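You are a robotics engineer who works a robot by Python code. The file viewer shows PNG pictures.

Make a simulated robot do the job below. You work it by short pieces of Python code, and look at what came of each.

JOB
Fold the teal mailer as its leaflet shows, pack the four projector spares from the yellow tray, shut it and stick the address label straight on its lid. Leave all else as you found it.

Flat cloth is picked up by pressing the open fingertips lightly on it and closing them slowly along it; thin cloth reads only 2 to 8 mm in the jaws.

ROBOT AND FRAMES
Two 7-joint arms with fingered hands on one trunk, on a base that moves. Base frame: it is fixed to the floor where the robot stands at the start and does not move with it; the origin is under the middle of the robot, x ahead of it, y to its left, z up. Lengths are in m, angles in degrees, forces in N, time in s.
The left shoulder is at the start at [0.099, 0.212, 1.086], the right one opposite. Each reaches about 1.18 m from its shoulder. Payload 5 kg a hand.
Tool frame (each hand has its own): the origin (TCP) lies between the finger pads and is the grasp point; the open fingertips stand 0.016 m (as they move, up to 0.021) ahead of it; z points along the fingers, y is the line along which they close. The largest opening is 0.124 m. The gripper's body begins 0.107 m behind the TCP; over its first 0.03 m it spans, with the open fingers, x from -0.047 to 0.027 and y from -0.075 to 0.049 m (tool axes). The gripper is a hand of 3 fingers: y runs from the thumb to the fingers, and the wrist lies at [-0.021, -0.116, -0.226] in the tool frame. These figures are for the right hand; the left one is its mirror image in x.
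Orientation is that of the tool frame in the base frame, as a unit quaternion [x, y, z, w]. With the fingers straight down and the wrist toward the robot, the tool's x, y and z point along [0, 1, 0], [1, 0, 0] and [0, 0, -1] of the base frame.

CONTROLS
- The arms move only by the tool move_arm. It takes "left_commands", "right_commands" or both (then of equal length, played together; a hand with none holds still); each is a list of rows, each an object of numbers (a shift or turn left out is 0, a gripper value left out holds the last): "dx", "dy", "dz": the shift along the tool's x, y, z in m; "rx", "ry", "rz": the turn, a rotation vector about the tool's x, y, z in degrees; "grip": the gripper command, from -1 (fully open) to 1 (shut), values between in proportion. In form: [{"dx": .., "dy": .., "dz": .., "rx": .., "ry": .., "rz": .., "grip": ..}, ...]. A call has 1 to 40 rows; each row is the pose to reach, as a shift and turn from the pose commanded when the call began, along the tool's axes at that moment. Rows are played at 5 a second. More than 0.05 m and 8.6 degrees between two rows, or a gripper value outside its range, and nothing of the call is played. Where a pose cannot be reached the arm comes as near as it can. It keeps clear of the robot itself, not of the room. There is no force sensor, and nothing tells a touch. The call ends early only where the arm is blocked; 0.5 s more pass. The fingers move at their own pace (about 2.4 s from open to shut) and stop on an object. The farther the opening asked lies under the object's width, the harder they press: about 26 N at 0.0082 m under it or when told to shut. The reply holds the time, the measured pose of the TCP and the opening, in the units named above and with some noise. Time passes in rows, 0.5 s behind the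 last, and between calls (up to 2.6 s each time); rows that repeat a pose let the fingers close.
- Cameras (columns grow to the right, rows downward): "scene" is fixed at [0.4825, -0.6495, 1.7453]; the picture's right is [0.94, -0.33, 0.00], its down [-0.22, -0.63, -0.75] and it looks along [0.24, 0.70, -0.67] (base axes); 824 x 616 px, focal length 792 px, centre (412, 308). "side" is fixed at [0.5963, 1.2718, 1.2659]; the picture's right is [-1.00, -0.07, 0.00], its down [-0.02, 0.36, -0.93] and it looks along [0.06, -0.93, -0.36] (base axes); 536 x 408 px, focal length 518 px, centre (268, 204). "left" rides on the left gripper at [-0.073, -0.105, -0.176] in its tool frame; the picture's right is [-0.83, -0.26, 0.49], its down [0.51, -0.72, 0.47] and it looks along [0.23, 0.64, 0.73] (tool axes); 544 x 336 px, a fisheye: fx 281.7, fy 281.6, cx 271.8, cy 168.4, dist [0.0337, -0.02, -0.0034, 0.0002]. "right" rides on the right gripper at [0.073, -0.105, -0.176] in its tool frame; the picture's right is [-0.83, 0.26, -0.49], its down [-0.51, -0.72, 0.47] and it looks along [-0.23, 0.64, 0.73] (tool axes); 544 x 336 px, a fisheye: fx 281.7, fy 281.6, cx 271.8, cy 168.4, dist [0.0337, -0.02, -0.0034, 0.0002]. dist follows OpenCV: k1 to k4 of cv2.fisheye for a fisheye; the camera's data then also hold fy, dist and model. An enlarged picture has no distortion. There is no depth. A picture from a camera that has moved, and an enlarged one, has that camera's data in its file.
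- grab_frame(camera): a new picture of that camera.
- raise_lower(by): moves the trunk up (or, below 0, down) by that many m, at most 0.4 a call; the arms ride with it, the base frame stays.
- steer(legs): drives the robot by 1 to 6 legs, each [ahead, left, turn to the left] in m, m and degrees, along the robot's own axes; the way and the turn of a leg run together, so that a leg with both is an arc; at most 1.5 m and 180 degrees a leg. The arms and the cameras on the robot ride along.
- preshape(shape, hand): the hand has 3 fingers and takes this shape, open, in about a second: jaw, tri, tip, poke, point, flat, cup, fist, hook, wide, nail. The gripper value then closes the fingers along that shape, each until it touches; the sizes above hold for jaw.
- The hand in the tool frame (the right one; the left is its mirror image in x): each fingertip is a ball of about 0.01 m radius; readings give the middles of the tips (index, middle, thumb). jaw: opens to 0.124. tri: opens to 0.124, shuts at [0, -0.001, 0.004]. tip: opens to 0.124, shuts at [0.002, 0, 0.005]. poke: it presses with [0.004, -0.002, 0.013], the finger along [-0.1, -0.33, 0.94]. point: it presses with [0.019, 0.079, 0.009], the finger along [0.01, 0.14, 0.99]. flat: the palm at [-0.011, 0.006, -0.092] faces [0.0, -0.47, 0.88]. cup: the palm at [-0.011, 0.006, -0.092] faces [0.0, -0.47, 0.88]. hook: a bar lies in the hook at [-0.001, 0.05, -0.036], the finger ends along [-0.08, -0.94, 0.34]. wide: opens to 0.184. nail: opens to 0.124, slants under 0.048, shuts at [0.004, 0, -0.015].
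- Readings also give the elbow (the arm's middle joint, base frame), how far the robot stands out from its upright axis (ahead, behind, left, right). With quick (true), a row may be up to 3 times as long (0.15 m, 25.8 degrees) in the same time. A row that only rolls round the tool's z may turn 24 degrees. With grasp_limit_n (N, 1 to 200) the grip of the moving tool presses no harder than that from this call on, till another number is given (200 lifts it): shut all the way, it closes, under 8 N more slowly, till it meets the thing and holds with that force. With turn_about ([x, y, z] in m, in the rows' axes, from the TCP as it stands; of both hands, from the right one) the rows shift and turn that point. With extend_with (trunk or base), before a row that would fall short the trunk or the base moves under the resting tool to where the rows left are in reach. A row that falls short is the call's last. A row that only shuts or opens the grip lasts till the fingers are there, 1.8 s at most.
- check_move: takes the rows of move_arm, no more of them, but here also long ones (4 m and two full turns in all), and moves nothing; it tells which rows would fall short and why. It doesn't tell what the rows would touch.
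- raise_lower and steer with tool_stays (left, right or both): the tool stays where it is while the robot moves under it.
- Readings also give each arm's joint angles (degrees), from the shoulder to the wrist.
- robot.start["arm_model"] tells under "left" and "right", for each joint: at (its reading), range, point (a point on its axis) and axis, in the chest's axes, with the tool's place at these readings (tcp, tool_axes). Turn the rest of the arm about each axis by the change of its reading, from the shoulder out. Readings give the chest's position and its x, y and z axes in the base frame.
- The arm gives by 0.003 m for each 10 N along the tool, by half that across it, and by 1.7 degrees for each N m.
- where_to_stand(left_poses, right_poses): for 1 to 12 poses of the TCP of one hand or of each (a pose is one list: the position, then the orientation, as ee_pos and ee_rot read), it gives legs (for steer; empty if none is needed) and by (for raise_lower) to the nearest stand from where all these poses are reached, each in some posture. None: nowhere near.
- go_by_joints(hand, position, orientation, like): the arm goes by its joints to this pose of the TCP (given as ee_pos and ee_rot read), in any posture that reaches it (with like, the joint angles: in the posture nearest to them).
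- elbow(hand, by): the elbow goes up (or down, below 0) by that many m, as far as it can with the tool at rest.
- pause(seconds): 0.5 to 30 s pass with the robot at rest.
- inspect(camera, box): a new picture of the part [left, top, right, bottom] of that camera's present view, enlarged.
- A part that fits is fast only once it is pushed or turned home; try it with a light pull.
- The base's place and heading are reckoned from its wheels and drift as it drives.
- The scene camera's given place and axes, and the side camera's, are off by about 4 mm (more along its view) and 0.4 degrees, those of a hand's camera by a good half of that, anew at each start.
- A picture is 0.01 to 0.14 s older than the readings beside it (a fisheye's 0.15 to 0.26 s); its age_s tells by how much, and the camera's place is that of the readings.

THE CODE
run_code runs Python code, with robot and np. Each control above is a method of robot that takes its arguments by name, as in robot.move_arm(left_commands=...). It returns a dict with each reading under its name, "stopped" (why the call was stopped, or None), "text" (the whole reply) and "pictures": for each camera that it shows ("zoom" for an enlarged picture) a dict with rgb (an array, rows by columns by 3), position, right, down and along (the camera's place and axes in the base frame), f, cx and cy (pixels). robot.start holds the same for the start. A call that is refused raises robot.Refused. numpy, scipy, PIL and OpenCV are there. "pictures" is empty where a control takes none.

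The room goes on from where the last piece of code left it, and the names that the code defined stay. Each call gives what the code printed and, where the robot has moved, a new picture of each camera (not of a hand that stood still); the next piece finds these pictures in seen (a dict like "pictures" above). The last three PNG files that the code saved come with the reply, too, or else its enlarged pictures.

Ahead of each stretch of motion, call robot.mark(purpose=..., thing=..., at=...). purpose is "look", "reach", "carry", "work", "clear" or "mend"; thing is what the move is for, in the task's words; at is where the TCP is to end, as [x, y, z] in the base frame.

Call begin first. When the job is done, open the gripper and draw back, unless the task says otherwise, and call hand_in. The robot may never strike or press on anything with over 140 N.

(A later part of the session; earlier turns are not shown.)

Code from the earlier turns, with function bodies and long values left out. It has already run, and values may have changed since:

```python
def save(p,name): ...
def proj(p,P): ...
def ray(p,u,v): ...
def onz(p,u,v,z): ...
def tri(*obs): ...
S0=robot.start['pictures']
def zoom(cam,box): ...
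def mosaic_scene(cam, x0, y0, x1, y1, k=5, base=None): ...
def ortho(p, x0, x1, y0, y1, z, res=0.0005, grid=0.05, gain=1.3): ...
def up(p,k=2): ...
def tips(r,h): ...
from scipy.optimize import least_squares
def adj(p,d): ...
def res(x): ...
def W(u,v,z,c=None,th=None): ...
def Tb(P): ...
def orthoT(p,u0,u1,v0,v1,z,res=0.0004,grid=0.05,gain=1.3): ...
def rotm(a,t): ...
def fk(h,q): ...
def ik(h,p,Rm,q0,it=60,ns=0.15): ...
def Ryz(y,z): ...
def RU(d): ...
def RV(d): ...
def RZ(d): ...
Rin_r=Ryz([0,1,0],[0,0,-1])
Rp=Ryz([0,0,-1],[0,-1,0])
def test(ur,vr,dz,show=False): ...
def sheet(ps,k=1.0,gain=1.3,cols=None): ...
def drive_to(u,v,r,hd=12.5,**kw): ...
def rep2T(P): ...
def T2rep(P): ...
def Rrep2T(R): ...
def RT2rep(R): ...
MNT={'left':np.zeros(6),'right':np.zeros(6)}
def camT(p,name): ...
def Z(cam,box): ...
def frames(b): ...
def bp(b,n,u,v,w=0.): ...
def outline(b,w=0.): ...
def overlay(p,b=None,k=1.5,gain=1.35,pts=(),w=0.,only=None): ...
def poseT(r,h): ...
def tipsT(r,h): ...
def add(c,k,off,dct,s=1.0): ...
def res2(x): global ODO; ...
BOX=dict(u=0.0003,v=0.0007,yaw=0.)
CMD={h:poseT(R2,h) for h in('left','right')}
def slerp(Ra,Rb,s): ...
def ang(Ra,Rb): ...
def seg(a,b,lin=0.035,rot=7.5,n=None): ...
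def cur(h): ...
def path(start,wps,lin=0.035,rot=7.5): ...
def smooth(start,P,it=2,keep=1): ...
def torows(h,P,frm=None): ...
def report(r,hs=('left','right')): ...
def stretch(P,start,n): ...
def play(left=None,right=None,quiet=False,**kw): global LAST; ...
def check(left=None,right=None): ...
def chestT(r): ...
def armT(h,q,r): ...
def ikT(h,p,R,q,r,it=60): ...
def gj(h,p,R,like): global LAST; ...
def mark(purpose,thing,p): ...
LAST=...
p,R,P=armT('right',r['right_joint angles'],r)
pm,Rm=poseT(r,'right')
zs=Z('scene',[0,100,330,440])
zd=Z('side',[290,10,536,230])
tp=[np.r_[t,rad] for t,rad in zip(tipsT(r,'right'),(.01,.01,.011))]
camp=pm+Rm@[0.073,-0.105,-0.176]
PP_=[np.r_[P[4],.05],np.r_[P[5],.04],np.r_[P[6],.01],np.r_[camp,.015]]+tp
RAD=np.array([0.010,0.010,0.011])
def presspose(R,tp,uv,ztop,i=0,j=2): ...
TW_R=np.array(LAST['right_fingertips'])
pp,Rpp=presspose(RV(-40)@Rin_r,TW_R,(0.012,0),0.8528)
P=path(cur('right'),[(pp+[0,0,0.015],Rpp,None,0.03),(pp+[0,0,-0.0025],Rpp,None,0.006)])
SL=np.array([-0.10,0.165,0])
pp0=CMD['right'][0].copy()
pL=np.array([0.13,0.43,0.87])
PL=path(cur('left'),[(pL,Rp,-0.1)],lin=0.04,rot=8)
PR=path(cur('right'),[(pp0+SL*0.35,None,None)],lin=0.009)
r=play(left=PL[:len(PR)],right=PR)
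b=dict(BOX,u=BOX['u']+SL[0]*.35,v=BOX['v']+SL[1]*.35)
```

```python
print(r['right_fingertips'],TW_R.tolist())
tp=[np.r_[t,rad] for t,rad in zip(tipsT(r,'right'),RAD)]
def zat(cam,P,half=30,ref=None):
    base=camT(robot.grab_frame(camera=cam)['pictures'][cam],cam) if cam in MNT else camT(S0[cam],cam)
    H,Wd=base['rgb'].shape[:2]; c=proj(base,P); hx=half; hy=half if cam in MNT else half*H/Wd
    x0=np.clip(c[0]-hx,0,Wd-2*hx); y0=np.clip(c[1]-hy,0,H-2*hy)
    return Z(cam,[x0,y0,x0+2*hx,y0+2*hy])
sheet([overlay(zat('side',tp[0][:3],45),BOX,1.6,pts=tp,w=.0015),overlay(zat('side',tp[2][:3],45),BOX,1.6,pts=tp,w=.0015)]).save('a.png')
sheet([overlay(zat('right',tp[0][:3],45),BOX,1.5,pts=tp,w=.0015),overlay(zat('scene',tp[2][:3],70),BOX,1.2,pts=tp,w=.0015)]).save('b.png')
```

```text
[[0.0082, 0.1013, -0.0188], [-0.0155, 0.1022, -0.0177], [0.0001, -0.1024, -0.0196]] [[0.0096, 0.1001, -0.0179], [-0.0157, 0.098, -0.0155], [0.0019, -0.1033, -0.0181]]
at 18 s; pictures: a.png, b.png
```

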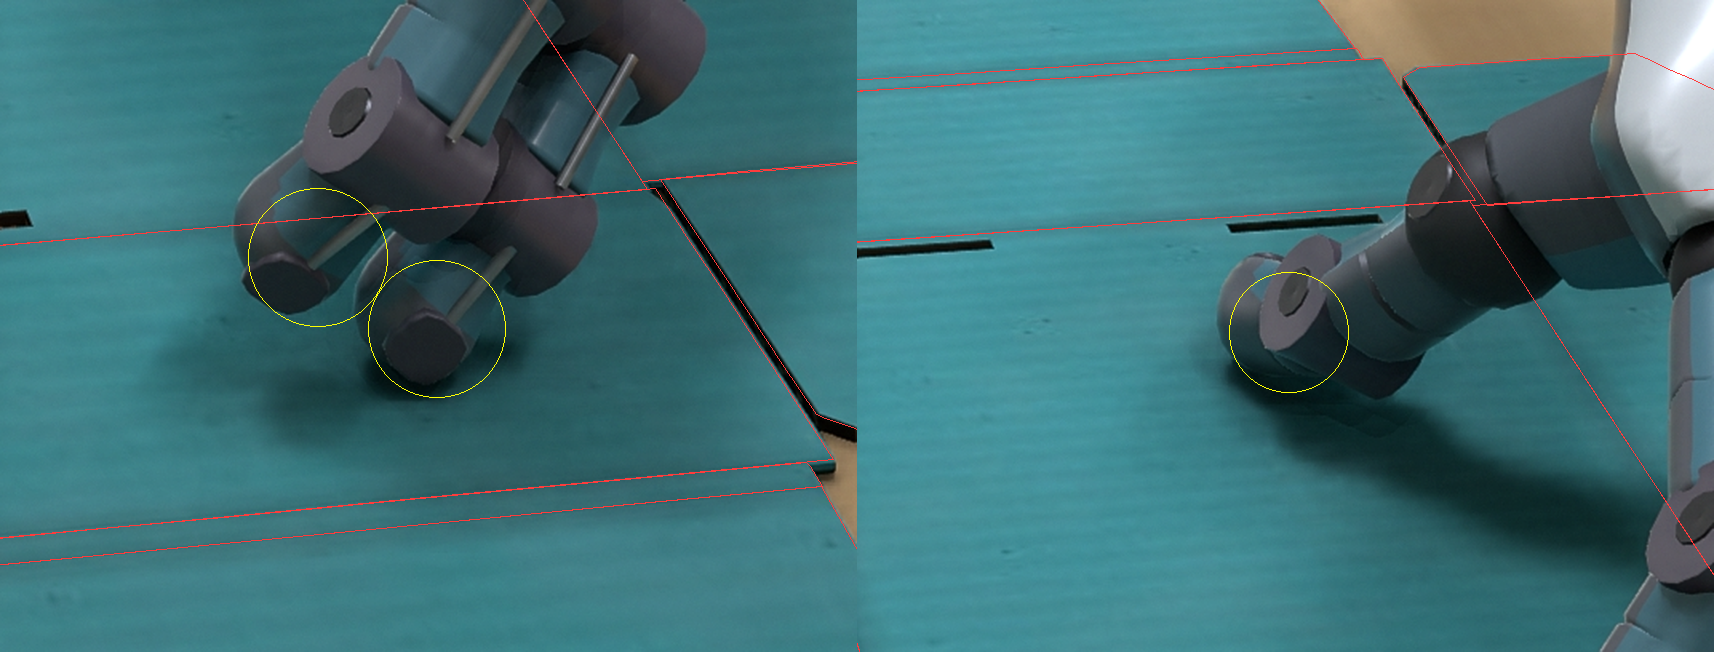

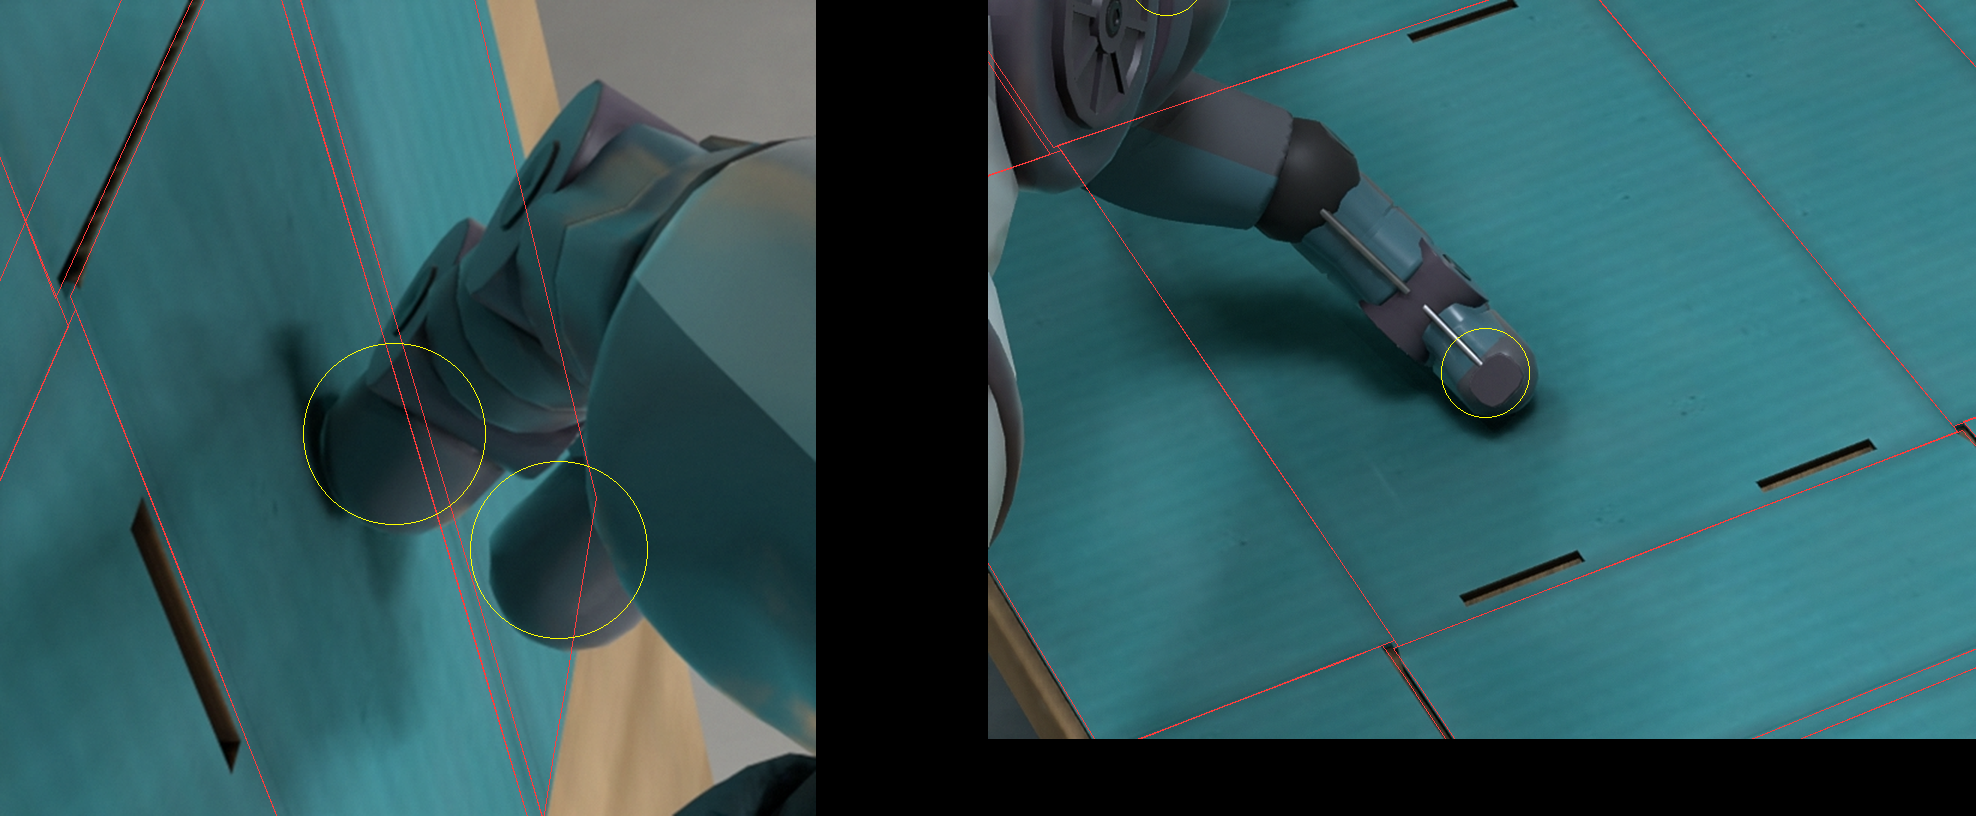

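```python
TW_R=np.array(r['right_fingertips'])
pp,Rpp=presspose(RV(-40)@Rin_r,TW_R,(0.012,-0.001),0.8505)
c=CMD['right'][0]
mark('mend','teal mailer',pp)
P=path(cur('right'),[((c+pp)/2+[0,0,0.008],Rpp,None,0.02),(pp+[0,0,0.004],Rpp,None,0.02),(pp+[0,0,-0.0035],Rpp,None,0.004)])
r=play(right=P); print(np.round(tipsT(r,'right'),4)); print(np.round(np.array(r['right_fingertips'])-TW_R,4))
```

```text
left at [-0.005   0.4755  1.0871] err mm [-2.2  2.  -1.2] deg [0.1 0.  0.1] w 0.0939 q [76, 51, -37, 87, 84, -98, 72]
right at [2.730e-02 4.000e-04 8.495e-01] err mm [-0.2  0.6  4. ] deg [ 0.2 -0.1  0. ] w 0.1838 q [60, 48, -54, 99, 70, -37, -68]
t 20.1 chest [-0.709  0.149  1.312]
[[ 0.0093  0.1004  0.862 ]
 [ 0.0277  0.1019  0.8758]
 [ 0.0149 -0.1023  0.862 ]]
[[-0.0008 -0.001  -0.0003]
 [ 0.      0.      0.    ]
 [-0.0004  0.0001 -0.0001]]
at 20 s; pictures: scene, right, side
```

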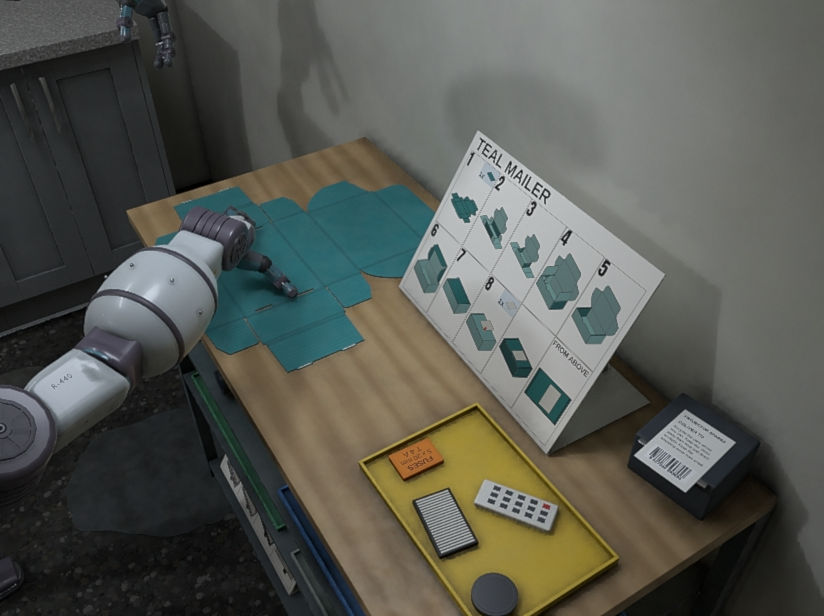

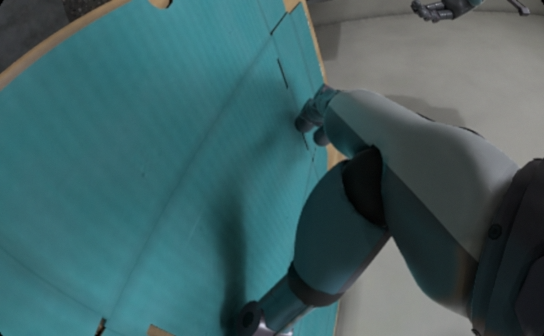

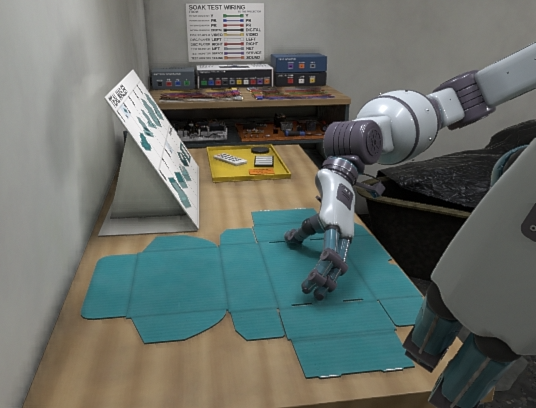

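```python
pp0=CMD['right'][0]+[0,0,0.0015]
mark('work','teal mailer',pp0+SL)
PR=path(cur('right'),[(pp0+SL*0.25,None,None)],lin=0.009)
r=play(right=PR); print(np.round(tipsT(r,'right'),4)); print(np.round(np.array(r['right_fingertips'])-TW_R,4))
b=dict(BOX,u=BOX['u']+SL[0]*.25,v=BOX['v']+SL[1]*.25)
overlay(Z('side',[70,170,536,408]),b,2.5,w=0.0015).save('a.png')
```

```text
left at [-0.0053  0.4753  1.0871] err mm [-2.5  1.7 -1.2] deg [0.  0.2 0.2] w 0.0939 q [76, 51, -37, 87, 84, -98, 72]
right at [0.0044 0.0402 0.8496] err mm [ 1.9 -0.9  2.6] deg [ 0.1 -0.2 -0.1] w 0.1837 q [58, 46, -54, 103, 61, -38, -60]
t 21.8 chest [-0.709  0.149  1.312]
[[-0.0152  0.1402  0.8599]
 [ 0.005   0.1418  0.8757]
 [-0.0088 -0.0635  0.8623]]
[[ 0.0019 -0.0011  0.0001]
 [ 0.      0.      0.    ]
 [ 0.     -0.001  -0.0005]]
at 22 s; pictures: scene, right, side, a.png
```

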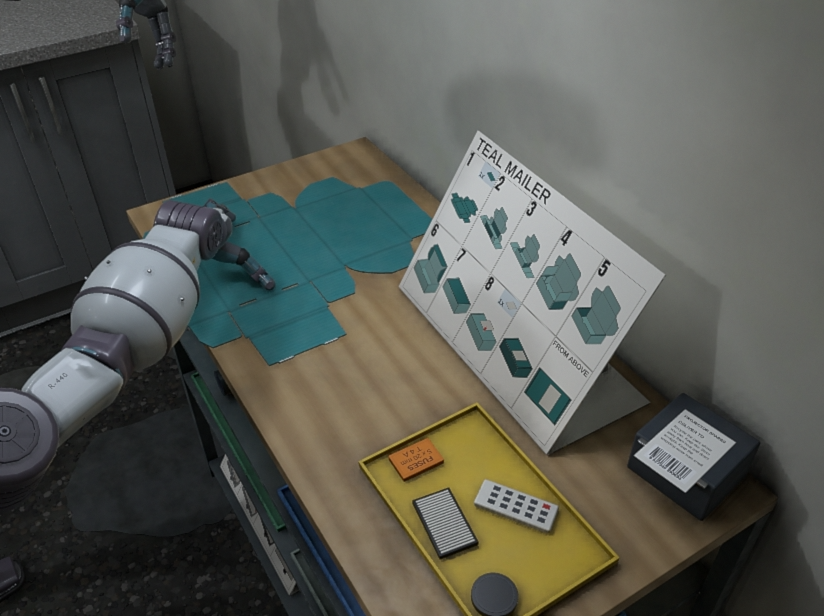

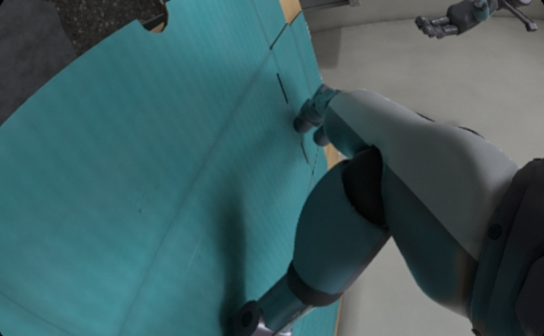

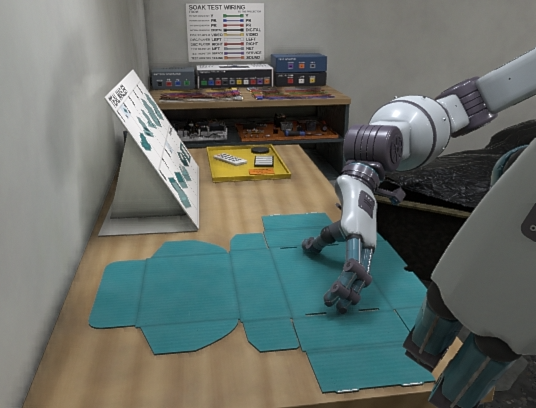

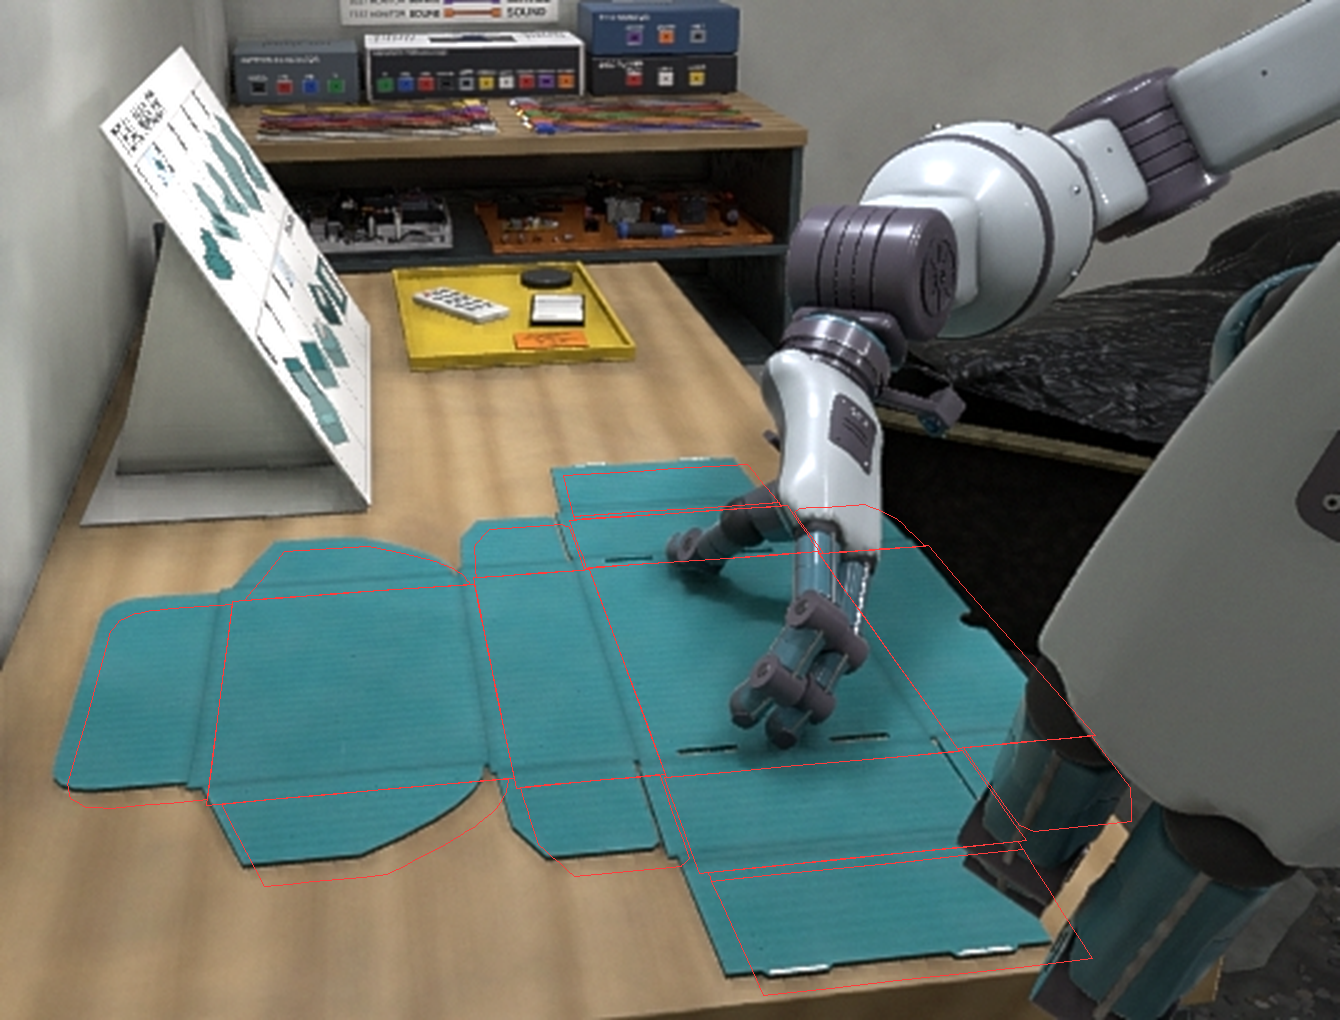

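```python
tgt=pp0+SL+[-0.010,0.014,0.0005]
c=CMD['right'][0]
PR=[(c+(tgt-c)*s,Rpp,-1.) for s in(0.08,0.21,0.36,0.51,0.66,0.80,0.92,1.0)]
mark('work','teal mailer',tgt)
r=play(left=PL[7:],right=PR); print(np.round(tipsT(r,'right'),4))
b=dict(BOX,u=BOX['u']+SL[0],v=BOX['v']+SL[1])
overlay(Z('side',[130,170,536,408]),b,2.5,w=0.0015).save('a.png')
overlay(Z('scene',[40,120,400,390]),b,1.7,w=0.0015).save('b.png')
```

```text
left at [0.1305 0.4317 0.8697] err mm [ 0.5  1.7 -0.3] deg [ 0.1 -0.2 -0.4] w 0.0696 q [78, 26, -34, 27, 94, -92, 76]
right at [-0.0825  0.1798  0.8494] err mm [0.  1.  1.9] deg [ 0.1 -0.2 -0. ] w 0.1837 q [53, 35, -55, 114, 37, -49, -41]
t 24.5 chest [-0.709  0.149  1.312]
[[-0.101   0.2803  0.8613]
 [-0.082   0.2814  0.8754]
 [-0.0955  0.0761  0.8621]]
at 25 s; pictures: scene, right, left, side, a.png, b.png
```

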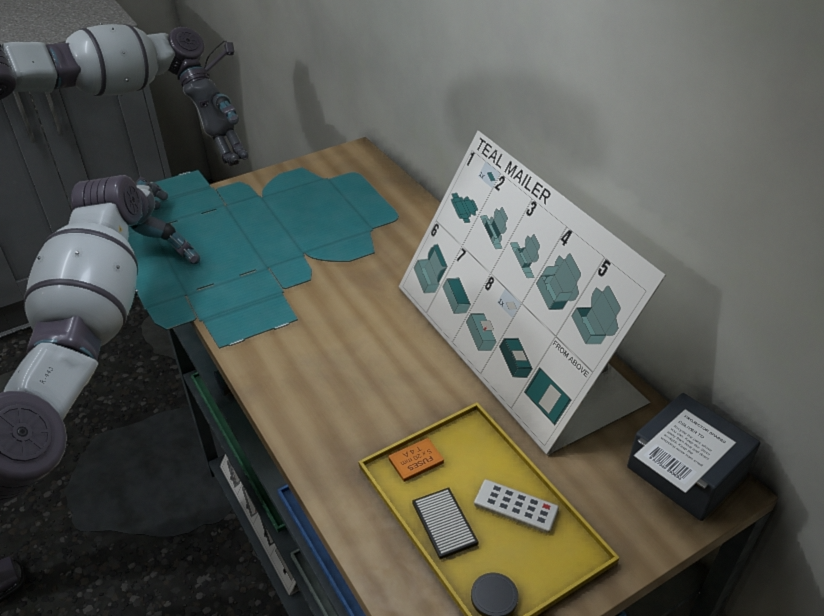

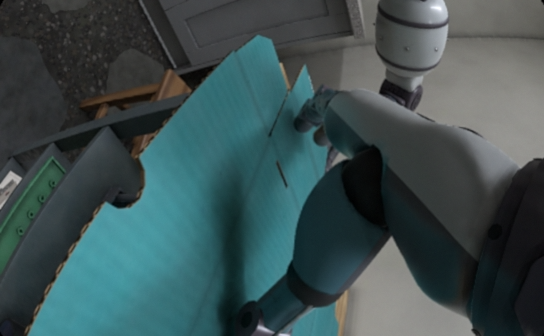

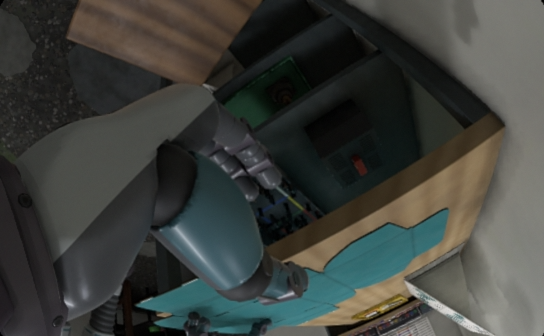

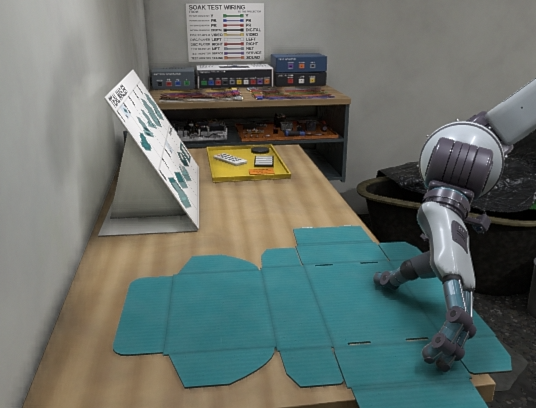

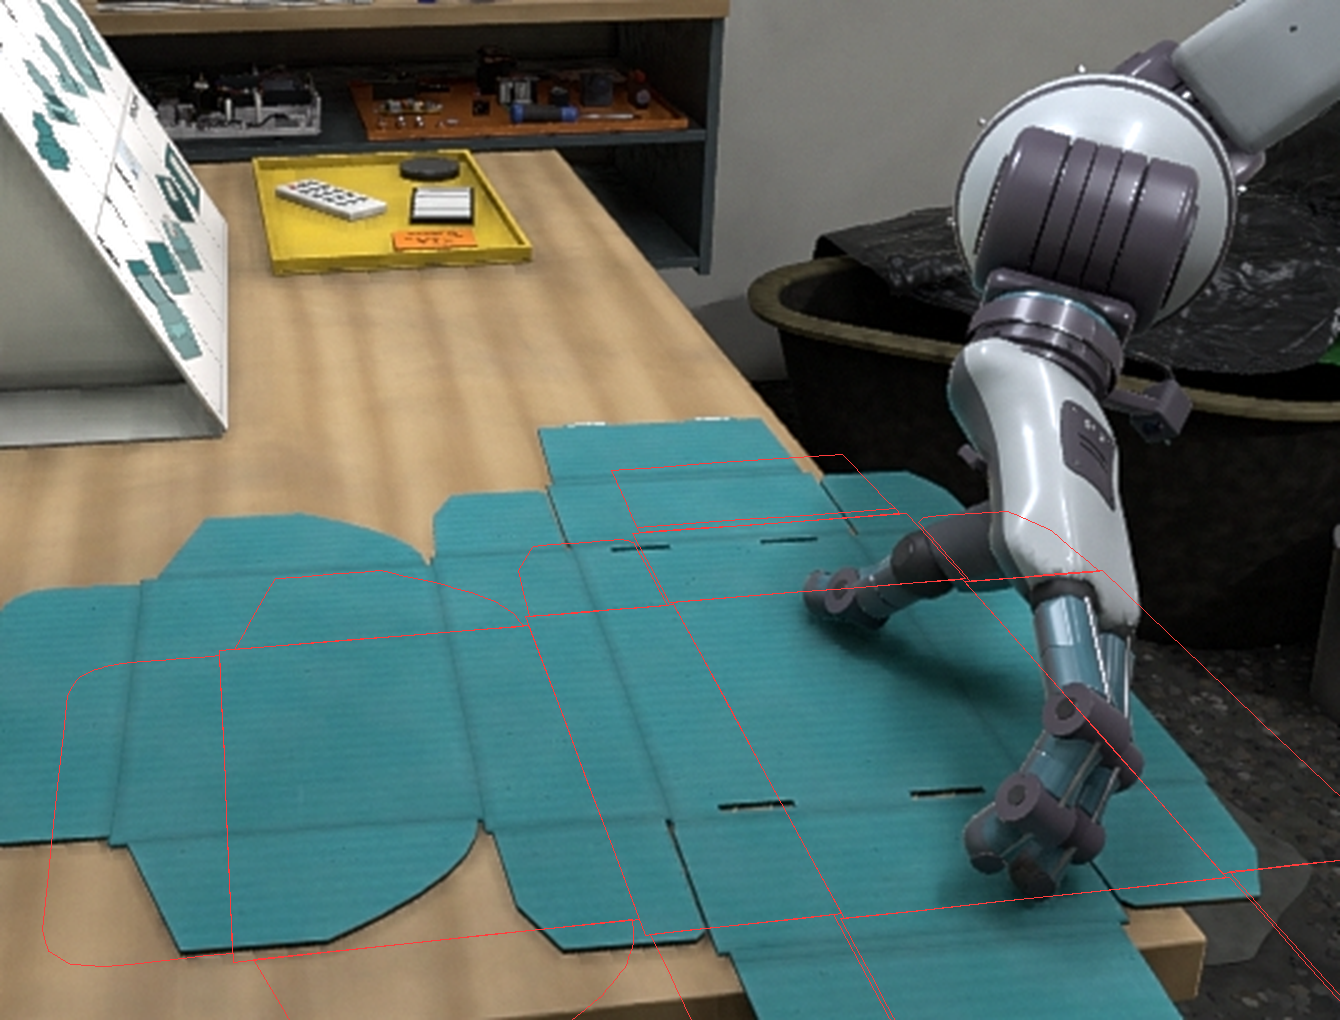

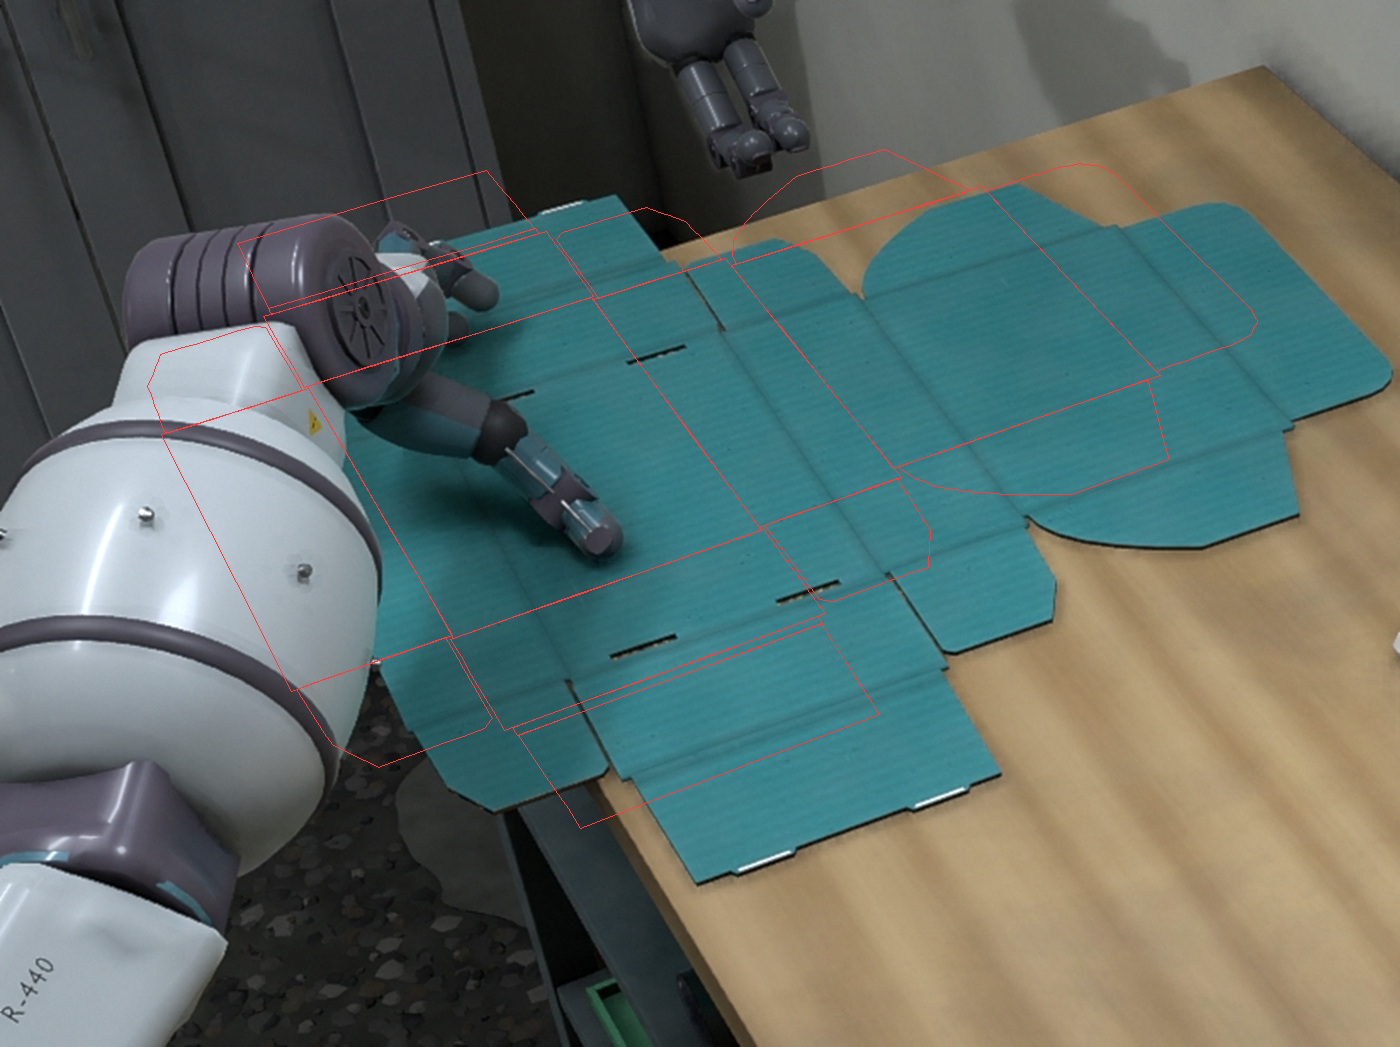

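```python
def fitbox(b0,keys,obs,show=True):
    # obs: (cam, k, panel, (u,v,w), (px,py))
    sc_={'u':.001,'v':.001,'z':.001}
    def f(x):
        b=dict(b0,**{k:x[i]*sc_.get(k,1) for i,k in enumerate(keys)}); Fm=frames(b); rr=[]
        for c,k,n,P,o in obs:
            X=Fm[n][0]@np.array(list(P)+[0.]*(3-len(P)))+Fm[n][1]
            rr+=list((proj(c,X)-(np.array(o)+.5)/k)/c['f']*((X-c['position'])@c['along'])*1000)
        return np.r_[rr,0.003*(x-x0)]
    x0=np.array([b0.get(k,0)/sc_.get(k,1) for k in keys],float)
    s=least_squares(f,x0); b=dict(b0,**{k:float(s.x[i]*sc_.get(k,1)) for i,k in enumerate(keys)})
    if show: print({k:round(b[k],4) for k in keys},'res mm',np.round(s.fun[:-len(keys)],1))
    return b
ca=Z('side',[130,170,536,408]); cb=Z('scene',[40,120,400,390]); t=.0015
BOX=fitbox(BOX,['u','v','yaw'],[(cb,1.7,'Ir',(.0682,-.2662,t),(1001,772)),(cb,1.7,'Ir',(-.0682,-.2662,t),(698,881)),(cb,1.7,'Dr',(.263,-.169,t),(1299,513)),(cb,1.7,'Dl',(.263,.169,t),(1020,184)),(cb,1.7,'Il',(.0682,.2662,t),(616,195)),
 (ca,2.5,'Dl',(.263,.169,t),(181,949)),(ca,2.5,'Ir',(.0682,-.2662,t),(539,429))])
BT=np.array([-0.10,0.165]); need=BT-[BOX['u'],BOX['v']]; print(need)
c=CMD['right'][0]
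hov=np.array([BOX['u']+0.03+0.008,BOX['v']-0.02,0.872])
mark('mend','teal mailer',hov)
P=path(cur('right'),[(c+[0.005,-0.008,0.016],None,-0.85,0.02),(hov,None,-0.6,0.022)])
r=play(right=P+P[-1:]); TW6=np.array(r['right_fingertips']); print(TW6,np.round(tipsT(r,'right'),4))
```

```text
{'u': -0.0592, 'v': 0.105, 'yaw': -2.4373} res mm [-0.1  0.3 -0.8  0.8  1.   0.4 -0.9 -0.6  0.2  0.3 -0.6  1.2 -0.2 -0.3]
[-0.04078872  0.06000184]
left at [0.1307 0.432  0.8694] err mm [ 0.7  2.  -0.6] deg [ 0.  -0.  -0.2] w 0.0696 q [78, 26, -34, 27, 94, -92, 76]
right at [-0.0217  0.085   0.8719] err mm [-0.4  0.  -0.1] deg [-0.1 -0.1  0.1] w 0.1489 q [58, 43, -53, 109, 53, -43, -51]
t 26.4 chest [-0.708  0.149  1.312]
[[ 0.0076  0.0812 -0.0024]
 [-0.0163  0.0816 -0.0024]
 [ 0.0001 -0.0824 -0.0055]] [[-0.0291  0.1663  0.8707]
 [-0.0108  0.1663  0.886 ]
 [-0.0252  0.0025  0.8742]]
at 26 s; pictures: scene, right, side, 089_zoom.png, 090_zoom.png
```

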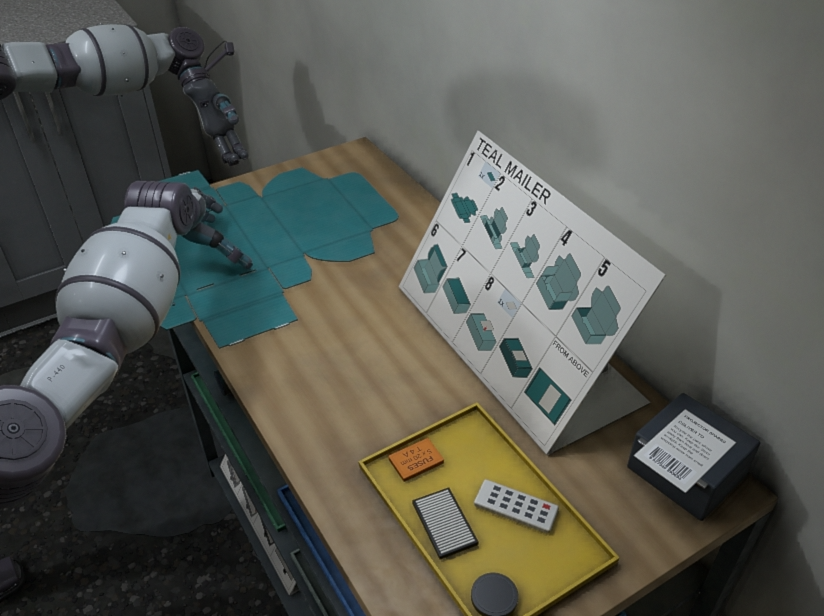

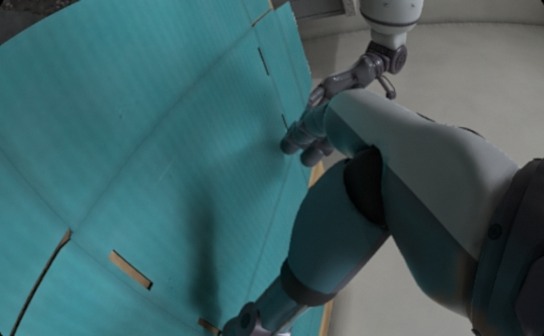

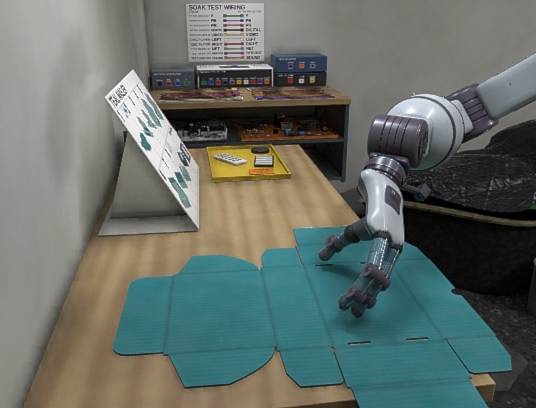

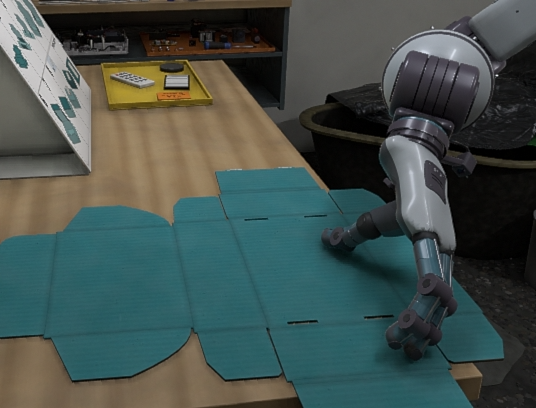

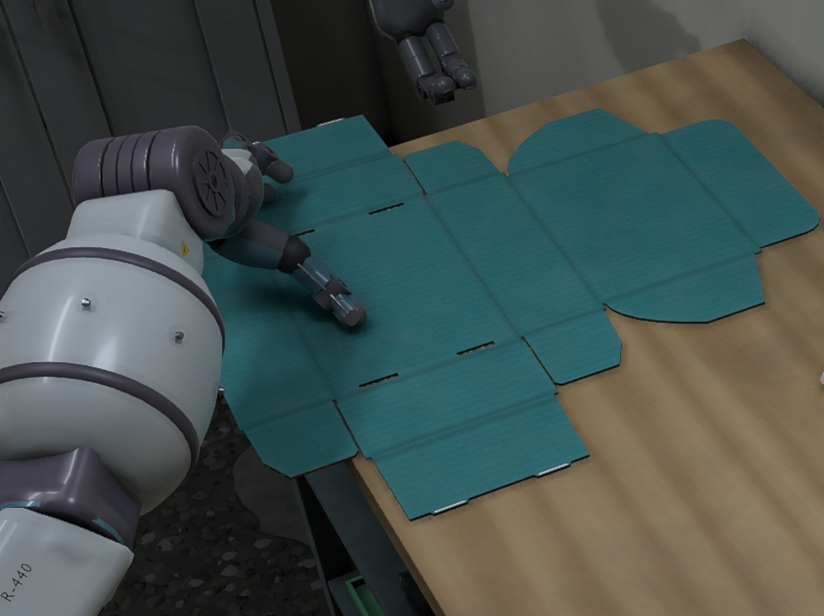

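```python
RAD=np.array([0.010,0.010,0.0105]); ZS=0.8516
pp,Rpp=presspose(RV(-40)@Rin_r,TW6,(BOX['u']+0.03,BOX['v']-0.019),ZS)
p1=pp+[0,0,-0.0035]; p2=p1+np.r_[need*1.3,0]; R2_=RZ(3.5)@Rpp
mark('work','teal mailer',p2)
P=path(cur('right'),[(p1,Rpp,None,0.006),(p2,R2_,None,0.011)])
r=play(right=P); print(np.round(tipsT(r,'right'),4))
b=dict(BOX,u=BT[0],v=BT[1],yaw=0)
ca=Z('side',[130,170,536,408]); cb=Z('scene',[40,120,400,390])
overlay(ca,b,2.5,w=0.0015).save('a.png'); overlay(cb,b,1.7,w=0.0015).save('b.png')
```

```text
left at [0.1303 0.4317 0.8696] err mm [ 0.3  1.7 -0.4] deg [-0.  -0.1 -0.3] w 0.0696 q [78, 26, -34, 27, 94, -92, 76]
right at [-0.0757  0.1656  0.862 ] err mm [1.1 1.  4.2] deg [-0.3 -0.3 -0.1] w 0.1478 q [55, 38, -55, 114, 44, -46, -46]
t 29.3 chest [-0.709  0.148  1.312]
[[-0.0883  0.247   0.8617]
 [-0.0698  0.2498  0.877 ]
 [-0.075   0.0805  0.8629]]
at 29 s; pictures: scene, right, left, side, a.png, b.png
```

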